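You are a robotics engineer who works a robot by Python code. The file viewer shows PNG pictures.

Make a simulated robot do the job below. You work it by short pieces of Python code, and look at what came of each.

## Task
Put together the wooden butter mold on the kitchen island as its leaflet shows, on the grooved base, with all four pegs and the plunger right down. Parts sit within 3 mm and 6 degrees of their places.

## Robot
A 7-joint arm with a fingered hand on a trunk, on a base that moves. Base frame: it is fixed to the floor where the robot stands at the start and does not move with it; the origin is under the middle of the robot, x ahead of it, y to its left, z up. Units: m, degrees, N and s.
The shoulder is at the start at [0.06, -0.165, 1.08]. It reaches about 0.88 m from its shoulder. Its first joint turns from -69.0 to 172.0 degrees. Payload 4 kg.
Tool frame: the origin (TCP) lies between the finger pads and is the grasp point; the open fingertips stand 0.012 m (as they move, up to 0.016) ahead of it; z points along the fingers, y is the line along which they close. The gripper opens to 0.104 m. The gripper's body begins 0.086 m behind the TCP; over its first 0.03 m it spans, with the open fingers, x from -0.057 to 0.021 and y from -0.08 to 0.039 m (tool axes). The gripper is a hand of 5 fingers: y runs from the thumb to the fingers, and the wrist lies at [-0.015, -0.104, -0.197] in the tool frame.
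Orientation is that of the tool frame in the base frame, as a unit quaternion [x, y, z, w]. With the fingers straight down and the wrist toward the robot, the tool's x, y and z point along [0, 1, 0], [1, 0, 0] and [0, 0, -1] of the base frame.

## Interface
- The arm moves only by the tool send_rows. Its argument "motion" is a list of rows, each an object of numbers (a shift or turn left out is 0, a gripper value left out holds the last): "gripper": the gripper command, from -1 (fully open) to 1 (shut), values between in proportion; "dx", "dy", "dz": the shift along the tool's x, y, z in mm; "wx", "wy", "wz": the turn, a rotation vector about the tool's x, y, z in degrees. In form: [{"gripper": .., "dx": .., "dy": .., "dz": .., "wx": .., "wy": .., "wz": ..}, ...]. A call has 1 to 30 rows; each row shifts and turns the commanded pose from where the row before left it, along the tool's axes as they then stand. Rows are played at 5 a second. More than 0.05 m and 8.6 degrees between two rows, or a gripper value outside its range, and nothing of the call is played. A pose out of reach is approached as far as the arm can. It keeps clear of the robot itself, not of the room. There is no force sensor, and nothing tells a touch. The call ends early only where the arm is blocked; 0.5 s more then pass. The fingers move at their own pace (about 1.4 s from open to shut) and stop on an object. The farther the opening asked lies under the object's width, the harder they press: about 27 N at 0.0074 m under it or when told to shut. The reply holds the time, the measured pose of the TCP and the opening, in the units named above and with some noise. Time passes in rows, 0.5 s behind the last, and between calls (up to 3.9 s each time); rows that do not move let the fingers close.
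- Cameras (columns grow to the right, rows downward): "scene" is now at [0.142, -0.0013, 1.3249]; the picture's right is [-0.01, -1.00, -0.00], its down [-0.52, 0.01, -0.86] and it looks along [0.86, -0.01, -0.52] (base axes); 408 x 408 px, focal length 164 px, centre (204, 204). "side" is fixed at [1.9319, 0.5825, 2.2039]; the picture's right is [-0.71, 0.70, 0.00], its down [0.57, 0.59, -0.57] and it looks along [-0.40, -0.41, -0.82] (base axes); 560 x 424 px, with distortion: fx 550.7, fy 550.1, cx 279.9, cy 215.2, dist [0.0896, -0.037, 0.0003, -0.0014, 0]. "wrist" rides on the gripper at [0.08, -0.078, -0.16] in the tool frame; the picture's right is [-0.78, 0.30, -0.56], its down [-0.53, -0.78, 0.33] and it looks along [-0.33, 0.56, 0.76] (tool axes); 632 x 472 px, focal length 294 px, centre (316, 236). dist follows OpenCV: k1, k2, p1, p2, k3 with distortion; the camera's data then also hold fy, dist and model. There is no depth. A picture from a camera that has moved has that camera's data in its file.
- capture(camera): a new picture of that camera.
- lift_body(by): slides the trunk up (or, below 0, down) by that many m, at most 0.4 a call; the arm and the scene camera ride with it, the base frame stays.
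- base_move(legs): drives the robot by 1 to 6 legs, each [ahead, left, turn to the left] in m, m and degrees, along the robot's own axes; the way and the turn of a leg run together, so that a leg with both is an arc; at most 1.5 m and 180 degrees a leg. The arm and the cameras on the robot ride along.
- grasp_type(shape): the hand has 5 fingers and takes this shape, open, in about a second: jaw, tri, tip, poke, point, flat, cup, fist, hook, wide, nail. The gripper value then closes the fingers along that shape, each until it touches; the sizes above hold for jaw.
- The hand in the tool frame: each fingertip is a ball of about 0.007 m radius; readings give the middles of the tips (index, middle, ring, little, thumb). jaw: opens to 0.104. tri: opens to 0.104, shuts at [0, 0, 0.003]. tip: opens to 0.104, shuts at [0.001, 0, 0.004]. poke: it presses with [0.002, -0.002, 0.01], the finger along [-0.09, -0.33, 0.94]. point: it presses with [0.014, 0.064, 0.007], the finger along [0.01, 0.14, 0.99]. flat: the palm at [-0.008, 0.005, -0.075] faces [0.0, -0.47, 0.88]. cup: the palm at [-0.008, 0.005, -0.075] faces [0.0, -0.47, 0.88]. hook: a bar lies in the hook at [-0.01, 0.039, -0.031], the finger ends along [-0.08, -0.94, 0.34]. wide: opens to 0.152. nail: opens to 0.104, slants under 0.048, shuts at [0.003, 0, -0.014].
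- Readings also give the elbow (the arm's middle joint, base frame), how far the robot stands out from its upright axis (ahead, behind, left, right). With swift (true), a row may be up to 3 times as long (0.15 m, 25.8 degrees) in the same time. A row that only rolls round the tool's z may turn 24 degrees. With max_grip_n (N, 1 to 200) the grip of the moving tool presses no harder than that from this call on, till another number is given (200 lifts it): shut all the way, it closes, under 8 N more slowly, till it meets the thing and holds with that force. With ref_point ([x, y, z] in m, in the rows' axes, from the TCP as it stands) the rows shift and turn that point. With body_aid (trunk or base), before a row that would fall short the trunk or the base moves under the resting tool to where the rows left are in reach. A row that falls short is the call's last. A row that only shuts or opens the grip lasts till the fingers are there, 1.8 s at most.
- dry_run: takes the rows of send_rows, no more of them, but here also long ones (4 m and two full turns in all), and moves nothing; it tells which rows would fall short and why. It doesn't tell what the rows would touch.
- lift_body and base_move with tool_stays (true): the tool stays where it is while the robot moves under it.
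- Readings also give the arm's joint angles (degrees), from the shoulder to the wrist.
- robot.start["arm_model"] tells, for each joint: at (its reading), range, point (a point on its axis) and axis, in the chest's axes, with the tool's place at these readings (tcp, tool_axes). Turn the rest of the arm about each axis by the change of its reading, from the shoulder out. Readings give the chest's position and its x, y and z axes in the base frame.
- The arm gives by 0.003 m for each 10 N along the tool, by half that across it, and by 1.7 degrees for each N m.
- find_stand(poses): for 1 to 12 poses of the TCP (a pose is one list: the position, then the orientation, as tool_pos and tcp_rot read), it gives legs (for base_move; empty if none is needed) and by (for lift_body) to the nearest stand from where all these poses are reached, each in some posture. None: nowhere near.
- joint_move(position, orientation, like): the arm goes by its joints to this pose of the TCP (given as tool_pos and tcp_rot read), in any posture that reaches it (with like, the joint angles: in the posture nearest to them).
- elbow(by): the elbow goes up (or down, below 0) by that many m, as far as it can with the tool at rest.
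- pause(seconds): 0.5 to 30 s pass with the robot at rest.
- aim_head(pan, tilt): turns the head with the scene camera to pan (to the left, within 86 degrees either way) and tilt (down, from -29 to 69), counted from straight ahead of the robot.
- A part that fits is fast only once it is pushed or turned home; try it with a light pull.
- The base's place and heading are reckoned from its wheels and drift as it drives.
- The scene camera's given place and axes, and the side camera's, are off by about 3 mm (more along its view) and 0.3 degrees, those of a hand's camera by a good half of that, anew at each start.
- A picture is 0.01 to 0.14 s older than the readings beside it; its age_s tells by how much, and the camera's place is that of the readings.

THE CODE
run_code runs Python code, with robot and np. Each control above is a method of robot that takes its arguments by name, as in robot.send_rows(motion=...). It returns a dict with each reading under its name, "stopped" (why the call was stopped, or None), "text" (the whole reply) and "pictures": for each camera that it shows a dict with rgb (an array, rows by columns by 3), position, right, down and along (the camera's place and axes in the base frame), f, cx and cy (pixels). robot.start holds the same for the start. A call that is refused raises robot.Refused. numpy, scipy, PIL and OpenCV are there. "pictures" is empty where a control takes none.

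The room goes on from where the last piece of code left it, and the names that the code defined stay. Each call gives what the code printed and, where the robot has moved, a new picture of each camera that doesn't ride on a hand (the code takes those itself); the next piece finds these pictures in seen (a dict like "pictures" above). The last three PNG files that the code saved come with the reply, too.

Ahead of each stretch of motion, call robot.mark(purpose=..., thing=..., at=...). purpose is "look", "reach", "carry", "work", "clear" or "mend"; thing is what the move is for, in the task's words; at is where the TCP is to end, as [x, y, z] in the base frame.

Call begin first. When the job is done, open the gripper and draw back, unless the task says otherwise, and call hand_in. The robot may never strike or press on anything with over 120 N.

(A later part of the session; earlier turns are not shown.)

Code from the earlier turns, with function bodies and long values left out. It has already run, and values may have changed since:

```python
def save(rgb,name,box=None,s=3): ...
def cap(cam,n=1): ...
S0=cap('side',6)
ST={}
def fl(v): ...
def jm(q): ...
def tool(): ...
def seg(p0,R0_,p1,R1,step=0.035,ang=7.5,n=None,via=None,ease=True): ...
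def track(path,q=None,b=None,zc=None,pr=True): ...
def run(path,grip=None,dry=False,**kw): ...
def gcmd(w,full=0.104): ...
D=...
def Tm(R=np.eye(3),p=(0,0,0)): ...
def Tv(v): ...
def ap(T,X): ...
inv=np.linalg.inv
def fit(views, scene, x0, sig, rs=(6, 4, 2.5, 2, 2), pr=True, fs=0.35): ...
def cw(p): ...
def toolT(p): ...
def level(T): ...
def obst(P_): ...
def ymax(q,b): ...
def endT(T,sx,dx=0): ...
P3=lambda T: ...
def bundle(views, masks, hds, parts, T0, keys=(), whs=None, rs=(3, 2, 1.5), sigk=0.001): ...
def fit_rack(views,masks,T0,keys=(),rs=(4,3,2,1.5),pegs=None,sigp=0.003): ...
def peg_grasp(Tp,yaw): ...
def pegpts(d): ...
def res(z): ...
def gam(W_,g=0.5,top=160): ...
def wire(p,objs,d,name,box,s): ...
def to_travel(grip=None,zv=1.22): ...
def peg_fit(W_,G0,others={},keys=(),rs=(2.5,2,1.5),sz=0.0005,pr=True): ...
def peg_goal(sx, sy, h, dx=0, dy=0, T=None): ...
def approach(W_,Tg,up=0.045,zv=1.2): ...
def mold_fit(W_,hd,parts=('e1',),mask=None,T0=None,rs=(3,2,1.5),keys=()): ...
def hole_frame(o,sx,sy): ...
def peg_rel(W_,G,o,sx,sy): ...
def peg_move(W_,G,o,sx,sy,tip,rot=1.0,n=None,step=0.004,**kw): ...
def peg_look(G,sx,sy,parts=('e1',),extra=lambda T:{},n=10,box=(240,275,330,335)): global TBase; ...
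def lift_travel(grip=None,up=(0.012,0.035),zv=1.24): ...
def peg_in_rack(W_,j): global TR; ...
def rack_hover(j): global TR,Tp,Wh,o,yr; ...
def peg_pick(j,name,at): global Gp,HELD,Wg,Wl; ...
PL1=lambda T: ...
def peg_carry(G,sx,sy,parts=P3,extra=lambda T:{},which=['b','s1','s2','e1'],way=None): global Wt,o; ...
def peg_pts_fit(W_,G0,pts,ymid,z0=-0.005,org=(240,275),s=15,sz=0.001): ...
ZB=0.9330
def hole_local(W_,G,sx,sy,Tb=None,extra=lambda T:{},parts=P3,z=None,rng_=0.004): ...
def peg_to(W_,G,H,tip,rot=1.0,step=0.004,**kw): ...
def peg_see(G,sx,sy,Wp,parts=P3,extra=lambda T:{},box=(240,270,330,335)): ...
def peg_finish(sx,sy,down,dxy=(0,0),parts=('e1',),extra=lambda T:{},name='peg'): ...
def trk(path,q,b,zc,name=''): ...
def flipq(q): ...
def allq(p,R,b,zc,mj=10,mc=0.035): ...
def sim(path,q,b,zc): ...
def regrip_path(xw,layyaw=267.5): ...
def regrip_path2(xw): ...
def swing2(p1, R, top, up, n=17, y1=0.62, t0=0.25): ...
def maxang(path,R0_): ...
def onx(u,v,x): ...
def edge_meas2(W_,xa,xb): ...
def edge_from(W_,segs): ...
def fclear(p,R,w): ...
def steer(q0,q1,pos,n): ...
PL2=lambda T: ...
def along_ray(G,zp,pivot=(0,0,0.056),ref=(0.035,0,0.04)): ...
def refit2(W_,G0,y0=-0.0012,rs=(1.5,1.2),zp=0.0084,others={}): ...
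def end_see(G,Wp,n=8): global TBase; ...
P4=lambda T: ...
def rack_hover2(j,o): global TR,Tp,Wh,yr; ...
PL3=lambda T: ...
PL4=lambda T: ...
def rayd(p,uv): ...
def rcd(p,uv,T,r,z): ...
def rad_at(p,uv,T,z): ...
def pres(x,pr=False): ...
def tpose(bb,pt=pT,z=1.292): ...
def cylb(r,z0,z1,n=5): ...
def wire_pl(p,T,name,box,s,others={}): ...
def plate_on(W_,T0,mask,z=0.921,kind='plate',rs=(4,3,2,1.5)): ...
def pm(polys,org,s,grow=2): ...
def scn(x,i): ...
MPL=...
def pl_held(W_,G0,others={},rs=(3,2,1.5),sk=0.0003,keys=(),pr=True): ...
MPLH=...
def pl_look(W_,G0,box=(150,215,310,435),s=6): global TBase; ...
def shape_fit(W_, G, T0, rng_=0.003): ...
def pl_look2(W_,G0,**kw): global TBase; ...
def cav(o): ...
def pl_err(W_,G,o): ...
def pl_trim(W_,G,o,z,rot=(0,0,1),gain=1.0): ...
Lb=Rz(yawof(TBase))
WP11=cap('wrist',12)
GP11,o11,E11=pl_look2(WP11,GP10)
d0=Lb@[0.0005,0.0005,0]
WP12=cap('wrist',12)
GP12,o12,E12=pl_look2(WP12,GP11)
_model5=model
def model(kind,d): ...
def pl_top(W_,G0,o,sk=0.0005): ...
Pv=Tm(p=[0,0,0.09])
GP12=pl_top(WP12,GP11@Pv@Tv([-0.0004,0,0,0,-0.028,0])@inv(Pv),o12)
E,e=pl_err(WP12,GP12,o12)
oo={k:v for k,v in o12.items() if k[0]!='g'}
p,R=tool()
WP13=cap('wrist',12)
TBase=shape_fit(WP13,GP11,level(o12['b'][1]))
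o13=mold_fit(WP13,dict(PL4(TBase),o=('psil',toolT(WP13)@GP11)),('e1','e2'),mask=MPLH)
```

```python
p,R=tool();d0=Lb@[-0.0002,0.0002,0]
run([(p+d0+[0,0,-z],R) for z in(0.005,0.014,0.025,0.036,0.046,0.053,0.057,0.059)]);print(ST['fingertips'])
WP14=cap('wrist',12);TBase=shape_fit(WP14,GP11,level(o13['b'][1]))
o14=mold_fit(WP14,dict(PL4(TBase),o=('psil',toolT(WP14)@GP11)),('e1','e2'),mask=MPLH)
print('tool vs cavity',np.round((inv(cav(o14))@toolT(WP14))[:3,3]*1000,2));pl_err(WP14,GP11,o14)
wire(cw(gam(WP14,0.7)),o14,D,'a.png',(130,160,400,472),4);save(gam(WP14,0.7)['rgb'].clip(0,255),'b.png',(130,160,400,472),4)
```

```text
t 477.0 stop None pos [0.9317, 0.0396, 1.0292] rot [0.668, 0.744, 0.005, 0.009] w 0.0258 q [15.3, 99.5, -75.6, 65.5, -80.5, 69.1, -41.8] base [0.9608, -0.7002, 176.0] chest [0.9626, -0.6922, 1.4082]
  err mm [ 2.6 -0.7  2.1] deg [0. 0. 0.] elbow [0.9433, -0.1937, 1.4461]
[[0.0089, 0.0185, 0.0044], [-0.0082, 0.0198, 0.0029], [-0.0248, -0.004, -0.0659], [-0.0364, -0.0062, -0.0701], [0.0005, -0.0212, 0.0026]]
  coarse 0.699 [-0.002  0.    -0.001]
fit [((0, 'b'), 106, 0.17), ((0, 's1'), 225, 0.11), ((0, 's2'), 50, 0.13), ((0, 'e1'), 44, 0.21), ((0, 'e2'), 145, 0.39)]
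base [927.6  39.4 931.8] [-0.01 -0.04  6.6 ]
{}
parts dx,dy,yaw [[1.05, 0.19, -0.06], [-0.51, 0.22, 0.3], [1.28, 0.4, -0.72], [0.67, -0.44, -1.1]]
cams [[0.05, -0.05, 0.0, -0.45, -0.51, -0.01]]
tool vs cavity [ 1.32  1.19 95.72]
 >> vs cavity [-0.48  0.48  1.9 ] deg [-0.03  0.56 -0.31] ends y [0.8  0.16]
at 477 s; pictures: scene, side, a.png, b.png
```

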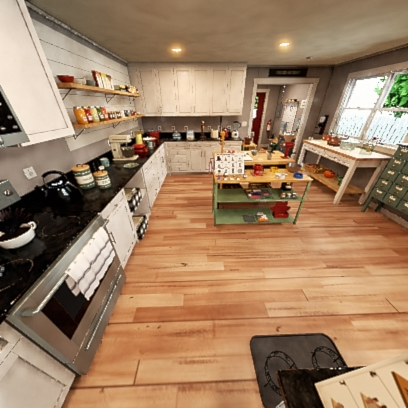

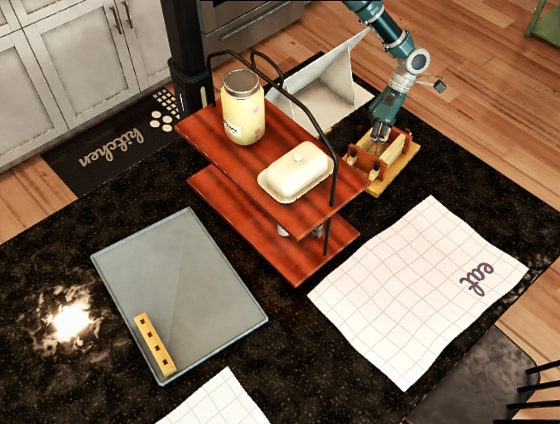

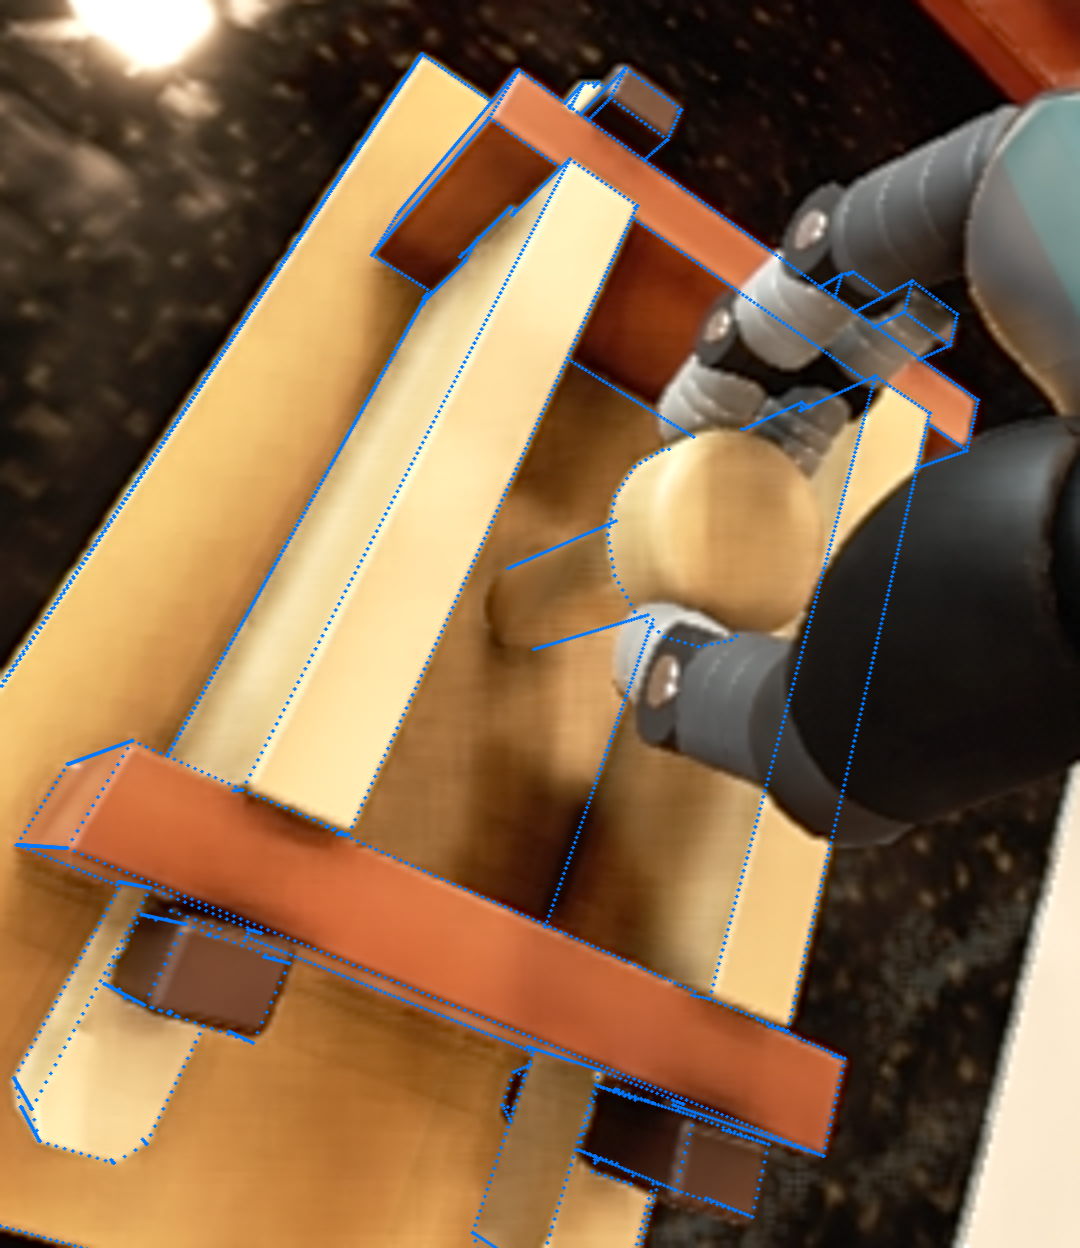

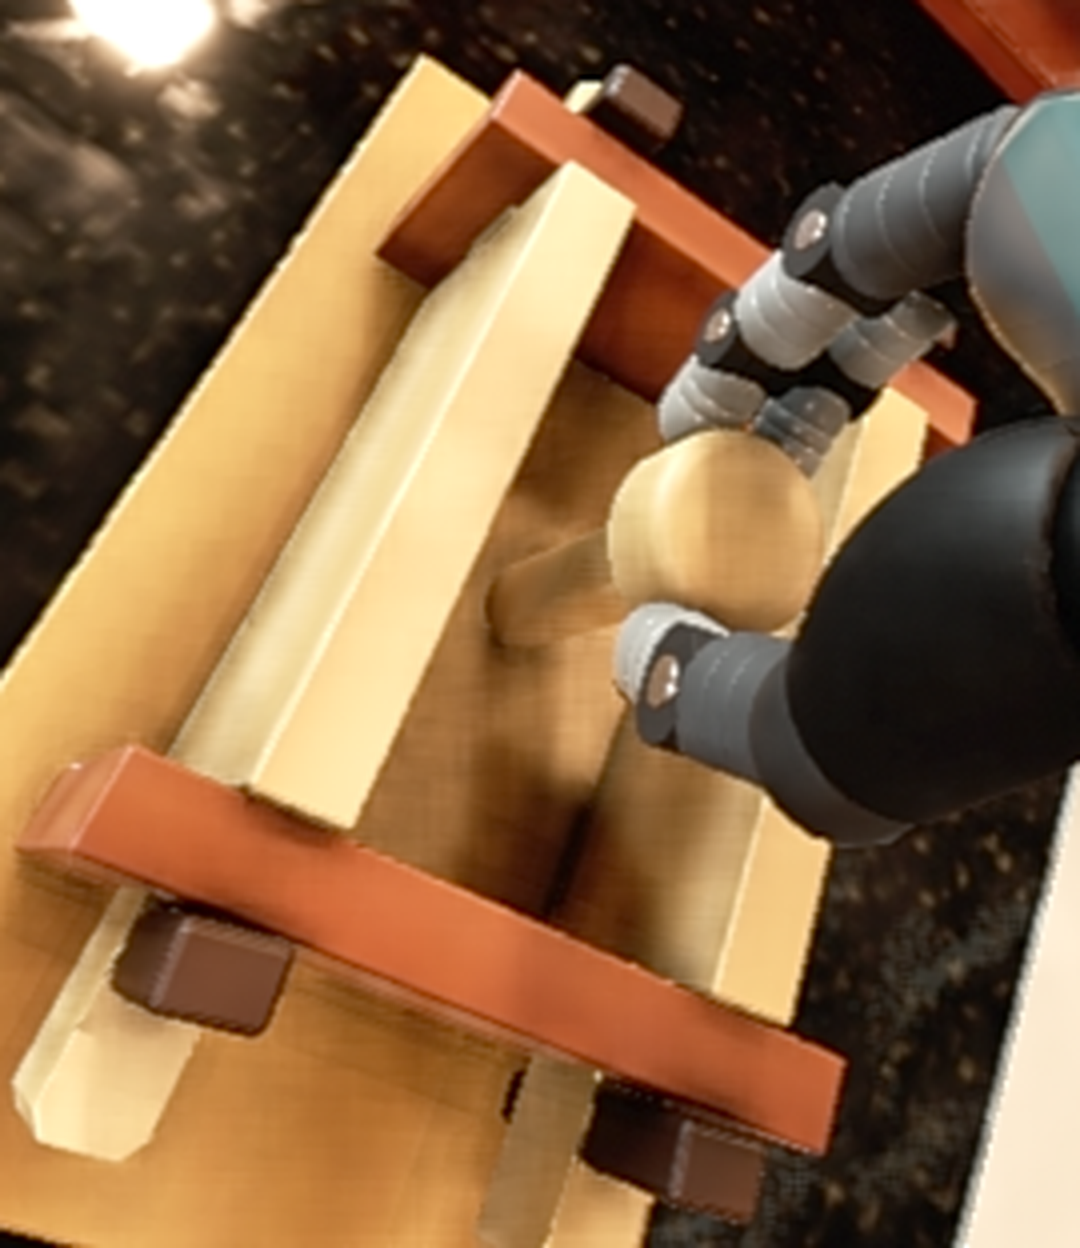

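```python
p,R=tool();robot.mark(purpose='work',thing='plunger',at=fl(p+[0,0,-0.002]));d0=Lb@[-0.0005,-0.0004,0]
run([(p+d0+[0,0,-z],R) for z in(0.0015,0.003)]);print(ST['fingertips'])
WP15=cap('wrist',12);TBase=shape_fit(WP15,GP11,level(o14['b'][1]))
o15=mold_fit(WP15,dict(PL4(TBase),o=('psil',toolT(WP15)@GP11)),('e1','e2'),mask=MPLH)
print('tool vs cavity',np.round((inv(cav(o15))@toolT(WP15))[:3,3]*1000,2));pl_err(WP15,GP11,o15)
save(np.clip(128+3*(WP15['rgb']-WP14['rgb']),0,255),'a.png',(130,160,400,472),4)
```

```text
t 477.8 stop None pos [0.9314, 0.0391, 1.0258] rot [0.668, 0.744, 0.007, 0.01] w 0.0262 q [15.3, 99.3, -75.7, 65.4, -80.5, 68.8, -41.8] base [0.9608, -0.7002, 176.0] chest [0.961, -0.6933, 1.4075]
  err mm [ 0.2 -0.  -0.4] deg [ 0.09 -0.24  0.  ] elbow [0.9426, -0.1912, 1.4426]
[[0.0089, 0.0185, 0.0044], [-0.0082, 0.0198, 0.0029], [-0.0248, -0.004, -0.0659], [-0.0364, -0.0062, -0.0701], [0.0005, -0.0212, 0.0026]]
  coarse 0.697 [-0.0005  0.001   0.    ]
fit [((0, 'b'), 130, 0.17), ((0, 's1'), 223, 0.14), ((0, 's2'), 51, 0.09), ((0, 'e1'), 45, 0.22), ((0, 'e2'), 146, 0.45)]
base [927.2  40.  930.9] [-0.01 -0.04  6.73]
{}
parts dx,dy,yaw [[0.89, 0.22, -0.08], [-0.61, 0.09, 0.21], [1.51, 0.33, -0.67], [0.37, -0.83, -0.58]]
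cams [[0.07, -0.05, 0.0, -0.35, -0.56, -0.02]]
tool vs cavity [ 1.36  0.72 94.34]
 >> vs cavity [-0.36 -0.05  0.52] deg [-0.07  0.51 -0.3 ] ends y [ 0.26 -0.36]
at 478 s; pictures: scene, side, a.png
```

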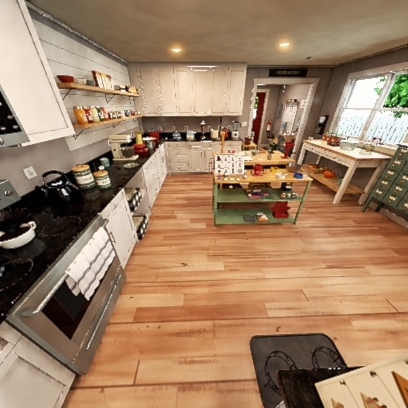

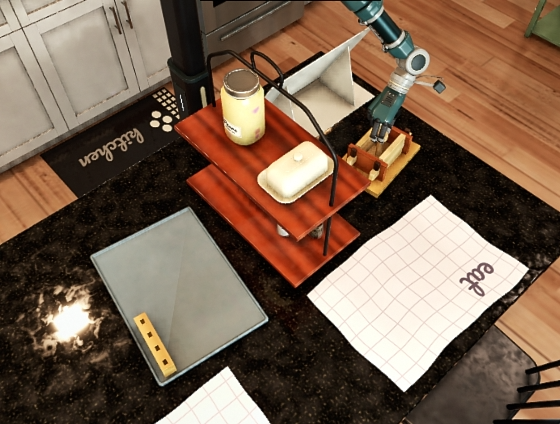

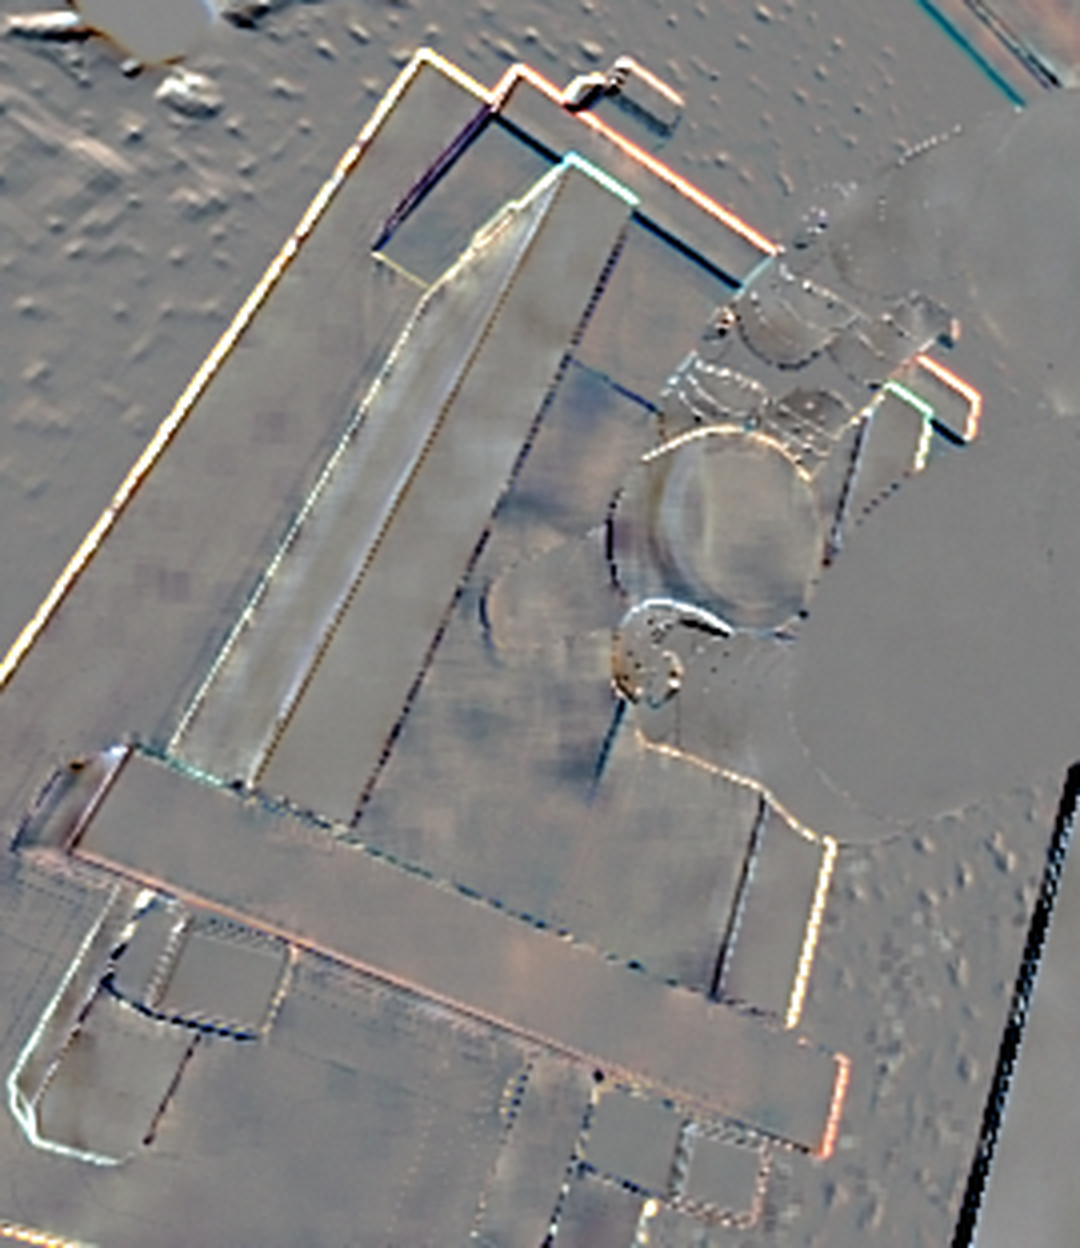

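```python
p,R=tool();robot.mark(purpose='clear',thing='plunger',at=fl(p+[0,0,0.075]));HELD=np.zeros((0,4))
run([(p,R),(p+[0,0,0.002],R),(p+[0,0,0.012],R),(p+[0,0,0.032],R),(p+[0,0,0.058],R),(p+[0,0,0.075],R)],grip=[gcmd(0.052)]*3+[gcmd(0.06),gcmd(0.08),-1]);print(ST['fingertips'])
WF=cap('wrist',12);save(gam(WF,0.7)['rgb'].clip(0,255),'a.png',(110,180,380,472),4)
```

```text
t 480.5 stop None pos [0.9303, 0.0401, 1.0999] rot [0.668, 0.744, 0.006, 0.01] w 0.096 q [18.5, 109.0, -74.2, 72.3, -80.0, 74.2, -43.7] base [0.9608, -0.7002, 176.0] chest [0.9609, -0.694, 1.4059]
  err mm [-1.1  1.  -0.9] deg [-0.09  0.08 -0.  ] elbow [0.9609, -0.2032, 1.4935]
[[0.0089, 0.0572, 0.0035], [-0.0083, 0.057, 0.0036], [-0.0248, -0.007, -0.0541], [-0.0357, -0.0083, -0.0625], [-0.0004, -0.0582, 0.0019]]
at 481 s; pictures: scene, side, a.png
```

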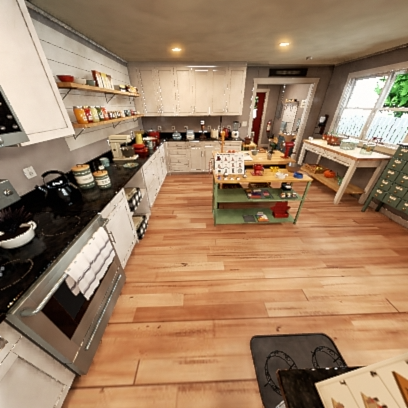

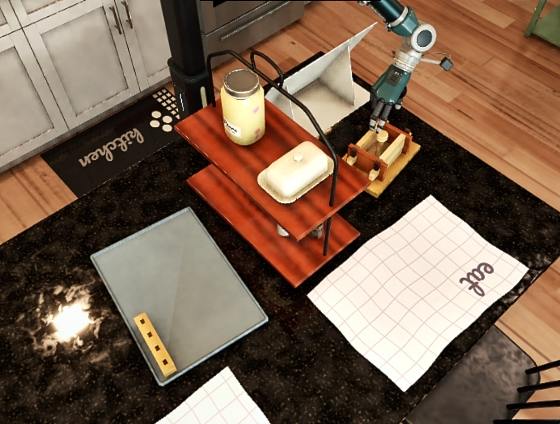

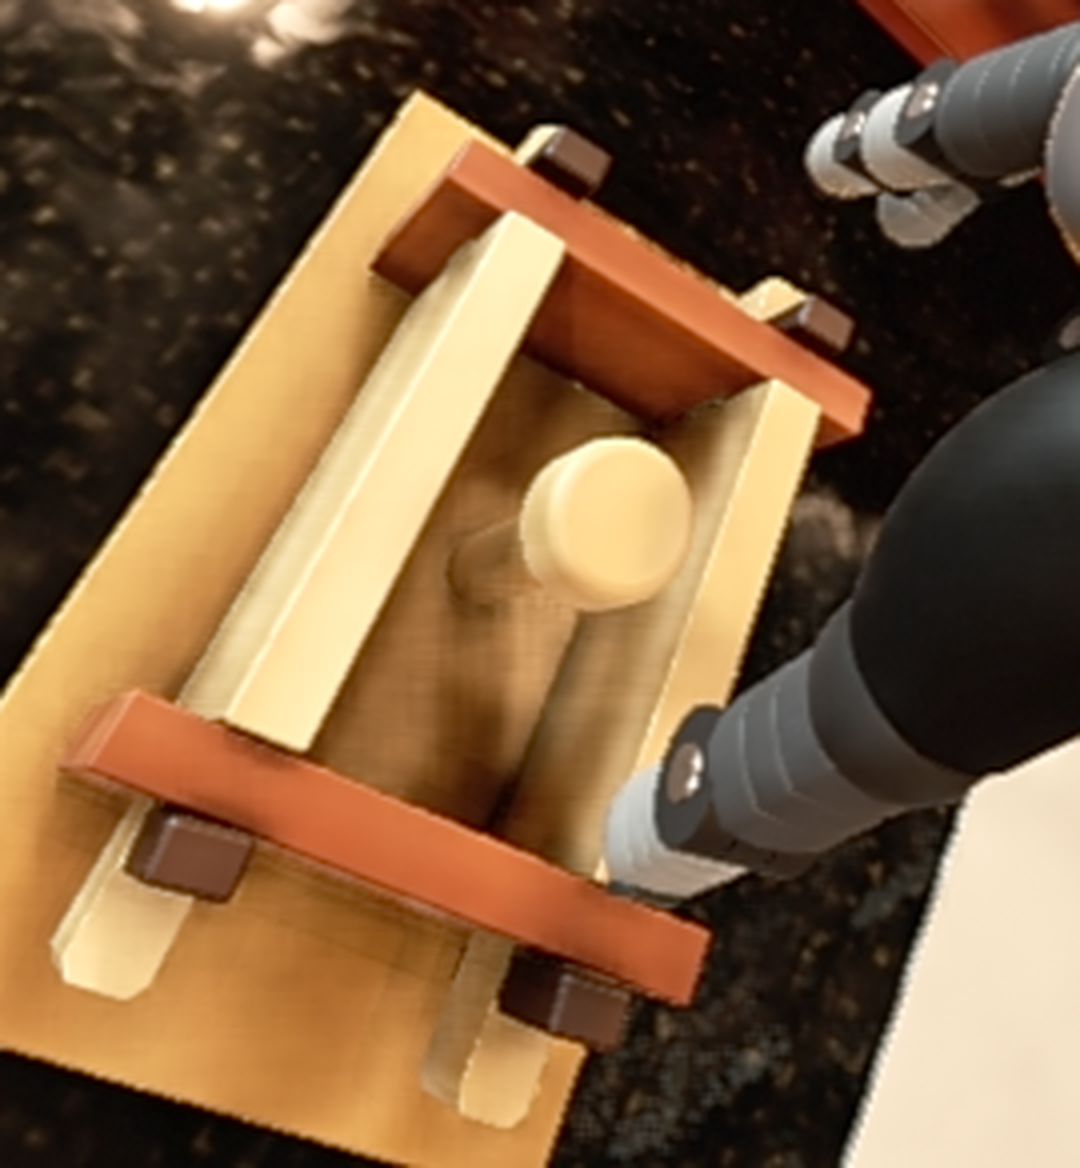

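```python
MF=pm([[(800,150),(900,50),(1080,0),(1080,740),(960,800),(790,880),(670,915),(600,880),(600,810),(690,700),(850,590),(880,480),(1080,340),(1040,180),(920,255)]],(110,180),4)
MPLH_old=MPLH;MPLH=MF
T0=level(o15['b'][1]);T0[2,3]=ZB;TBase=shape_fit(WF,inv(toolT(WF))@T0,T0,rng_=0.004)
oF=mold_fit(WF,dict(PL4(TBase),o=('plg',TBase)),('e1','e2'),mask=MF);Tb=oF['b'][1]
oF.update(PL4(Tb));oF['o']=('plg',Tb)
for k in ('g1','g2','g3','g4'):
    others={a:b for a,b in oF.items() if a!=k};p_=cw(gam(WF,0.7));Tk=oF[k][1]
    x=fit([p_],lambda x,i:(p_,dict(others,g=('peg',Tk@Tv(np.r_[x,0,0,0]))),D,['g'],MF),np.zeros(3),[0.0006,0.0006,0.003],rs=(2.5,2,1.5),pr=False);print(k,'offset mm',np.round(x*1000,1),'sd',np.round(fit.sd*1000,1))
others={a:b for a,b in oF.items() if a!='o'};p_=cw(gam(WF,0.7))
x=fit([p_],lambda x,i:(p_,dict(others,g=('plg',Tb@Tv(np.r_[x,0,0,0]))),D,['g'],MF),np.zeros(3),[0.001,0.001,0.003],rs=(2.5,2,1.5));print('plunger offset',np.round(x*1000,1),np.round(fit.sd*1000,1))
wire_pl(p_,Tb,'a.png',(110,190,340,472),4.5,others)
```

```text
coarse 0.714 [0.002 0.    0.001]
fit [((0, 'b'), 230, 0.08), ((0, 's1'), 138, 0.14), ((0, 's2'), 103, 0.12), ((0, 'e1'), 59, 0.08), ((0, 'e2'), 105, 0.5)]
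base [931.1  39.5 933.4] [-0.02 -0.01  6.41]
{}
parts dx,dy,yaw [[0.47, -0.11, 0.15], [-0.53, -0.17, 0.25], [1.01, 0.15, -0.36], [-0.06, -1.57, -0.52]]
cams [[0.03, -0.02, 0.0, -0.0, -0.17, 0.02]]
g1 offset mm [0.  0.2 1.1] sd [0.6 0.4 1.2]
g2 offset mm [-0.  -0.1  0.2] sd [0.5 0.4 1. ]
g3 offset mm [-0.2 -0.1  0.5] sd [0.2 0.4 2.5]
g4 offset mm [-1.3 -0.  -0.1] sd [0.1 0.5 1.3]
fit [((0, 'g'), 40, 0.21)]
plunger offset [-0.3  0.2 -0.1] [0.6 0.5 1.4]
at 481 s; pictures: a.png
```

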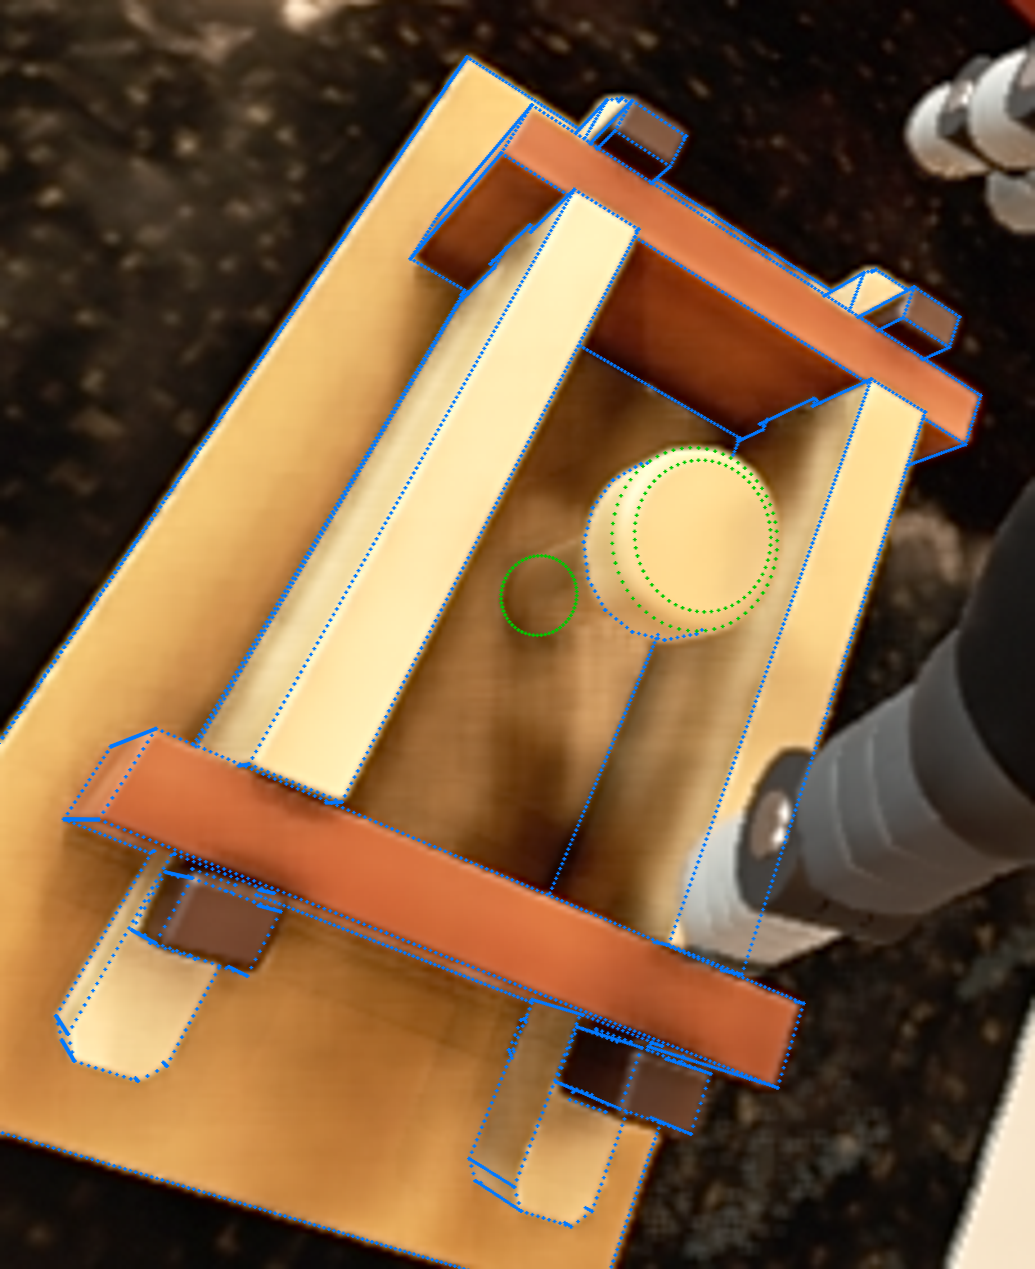

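```python
p,R=tool();p2=p+np.array([-0.01,-0.02,0.16]);robot.mark(purpose='clear',thing='butter mold',at=fl(p2))
path=seg(p,R,p2,R,step=0.04);qs=track(path)
if min(jm(q) for q in qs)>3: run(path,grip=-1)
WE=cap('wrist',8);SE=cap('side',8)
save(gam(WE,0.8)['rgb'].clip(0,255),'a.png',None,2)
save(SE['rgb'].clip(0,255),'b.png',(320,95,440,215),9)
save(np.hstack([S0['rgb'],SE['rgb']]).clip(0,255),'c.png',None,1.4)
```

```text
track n 6 err 0.0 clear 0.168 ('up', 21) at 0 jm 21 qend [ 20. 126. -64.  80. -76.  88. -49.]
t 482.3 stop None pos [0.9192, 0.0202, 1.2604] rot [0.668, 0.744, 0.006, 0.01] w 0.0983 q [20.5, 125.7, -63.9, 80.0, -77.0, 88.5, -49.4] base [0.9608, -0.7002, 176.0] chest [0.9618, -0.6924, 1.4076]
  err mm [-1.1  0.1  0.5] deg [0. 0. 0.] elbow [0.9881, -0.2485, 1.5852]
at 482 s; pictures: scene, side, a.png, b.png, c.png
```

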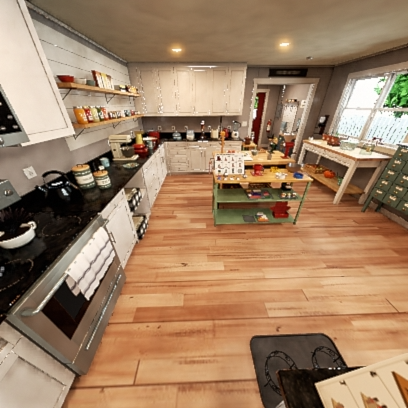

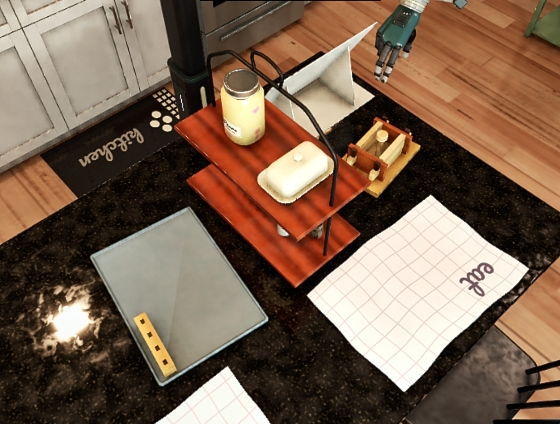

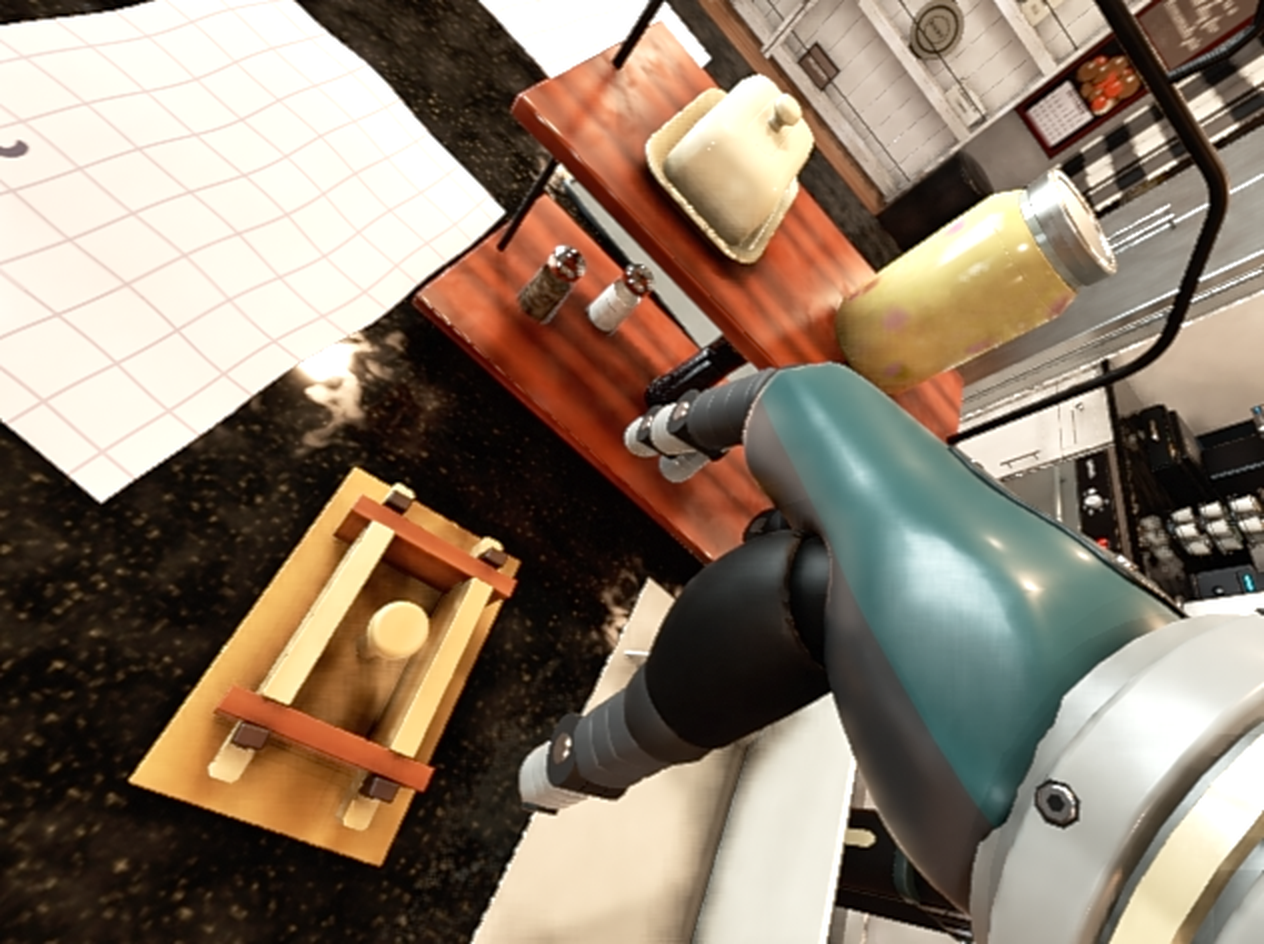

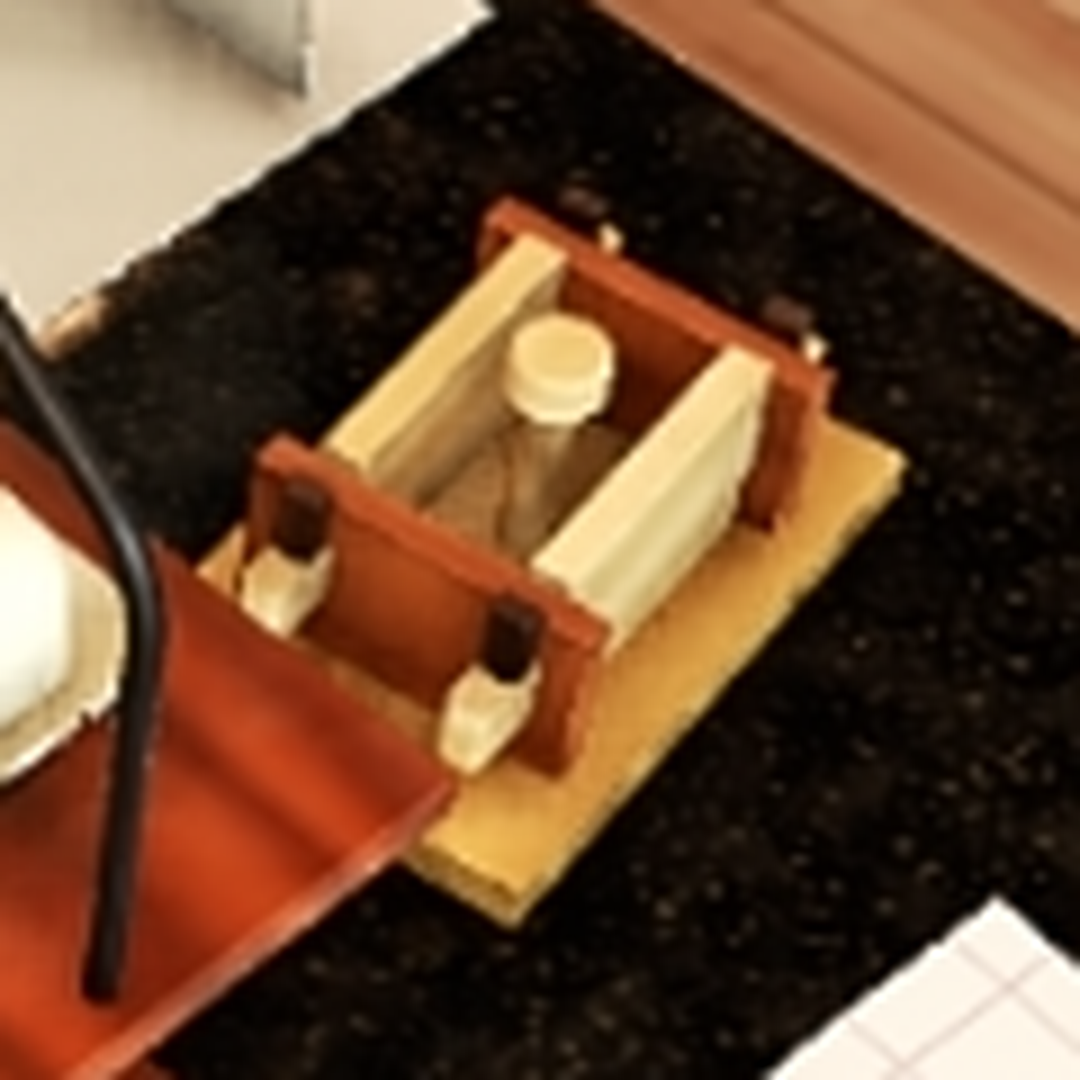

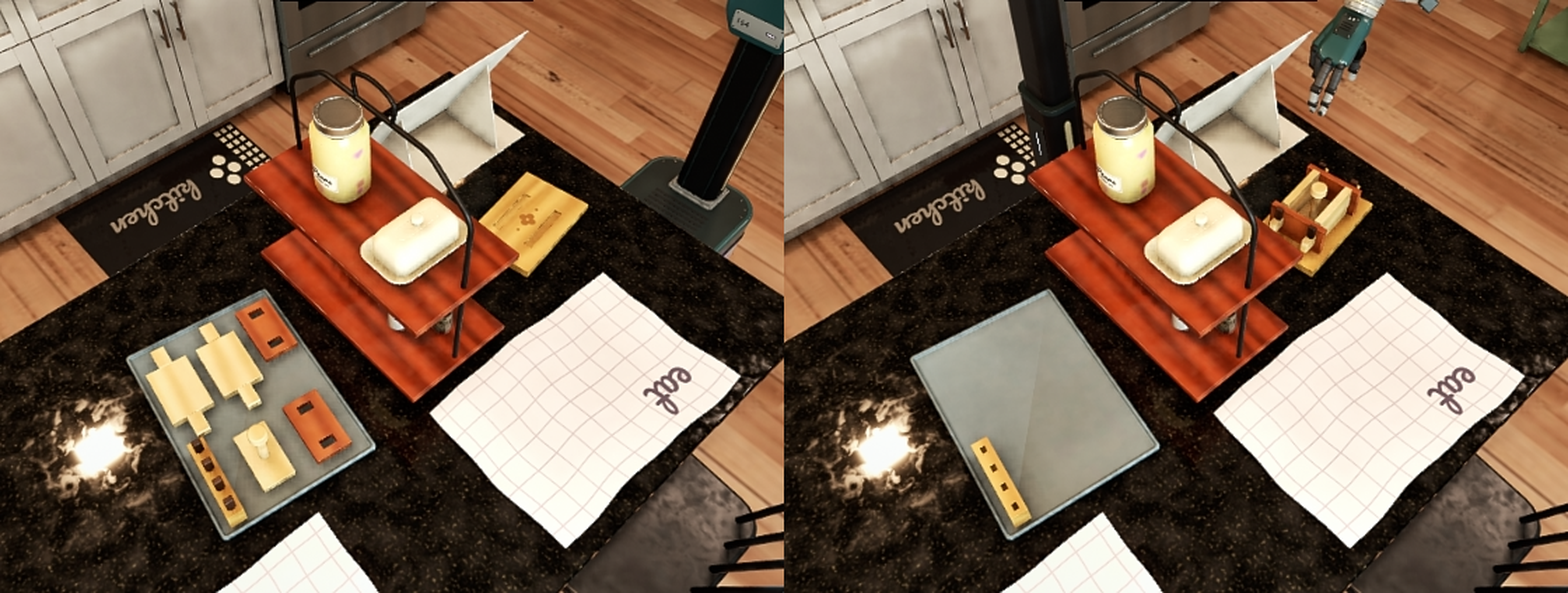

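Request:
hand_in()

```text
Handed in.
```

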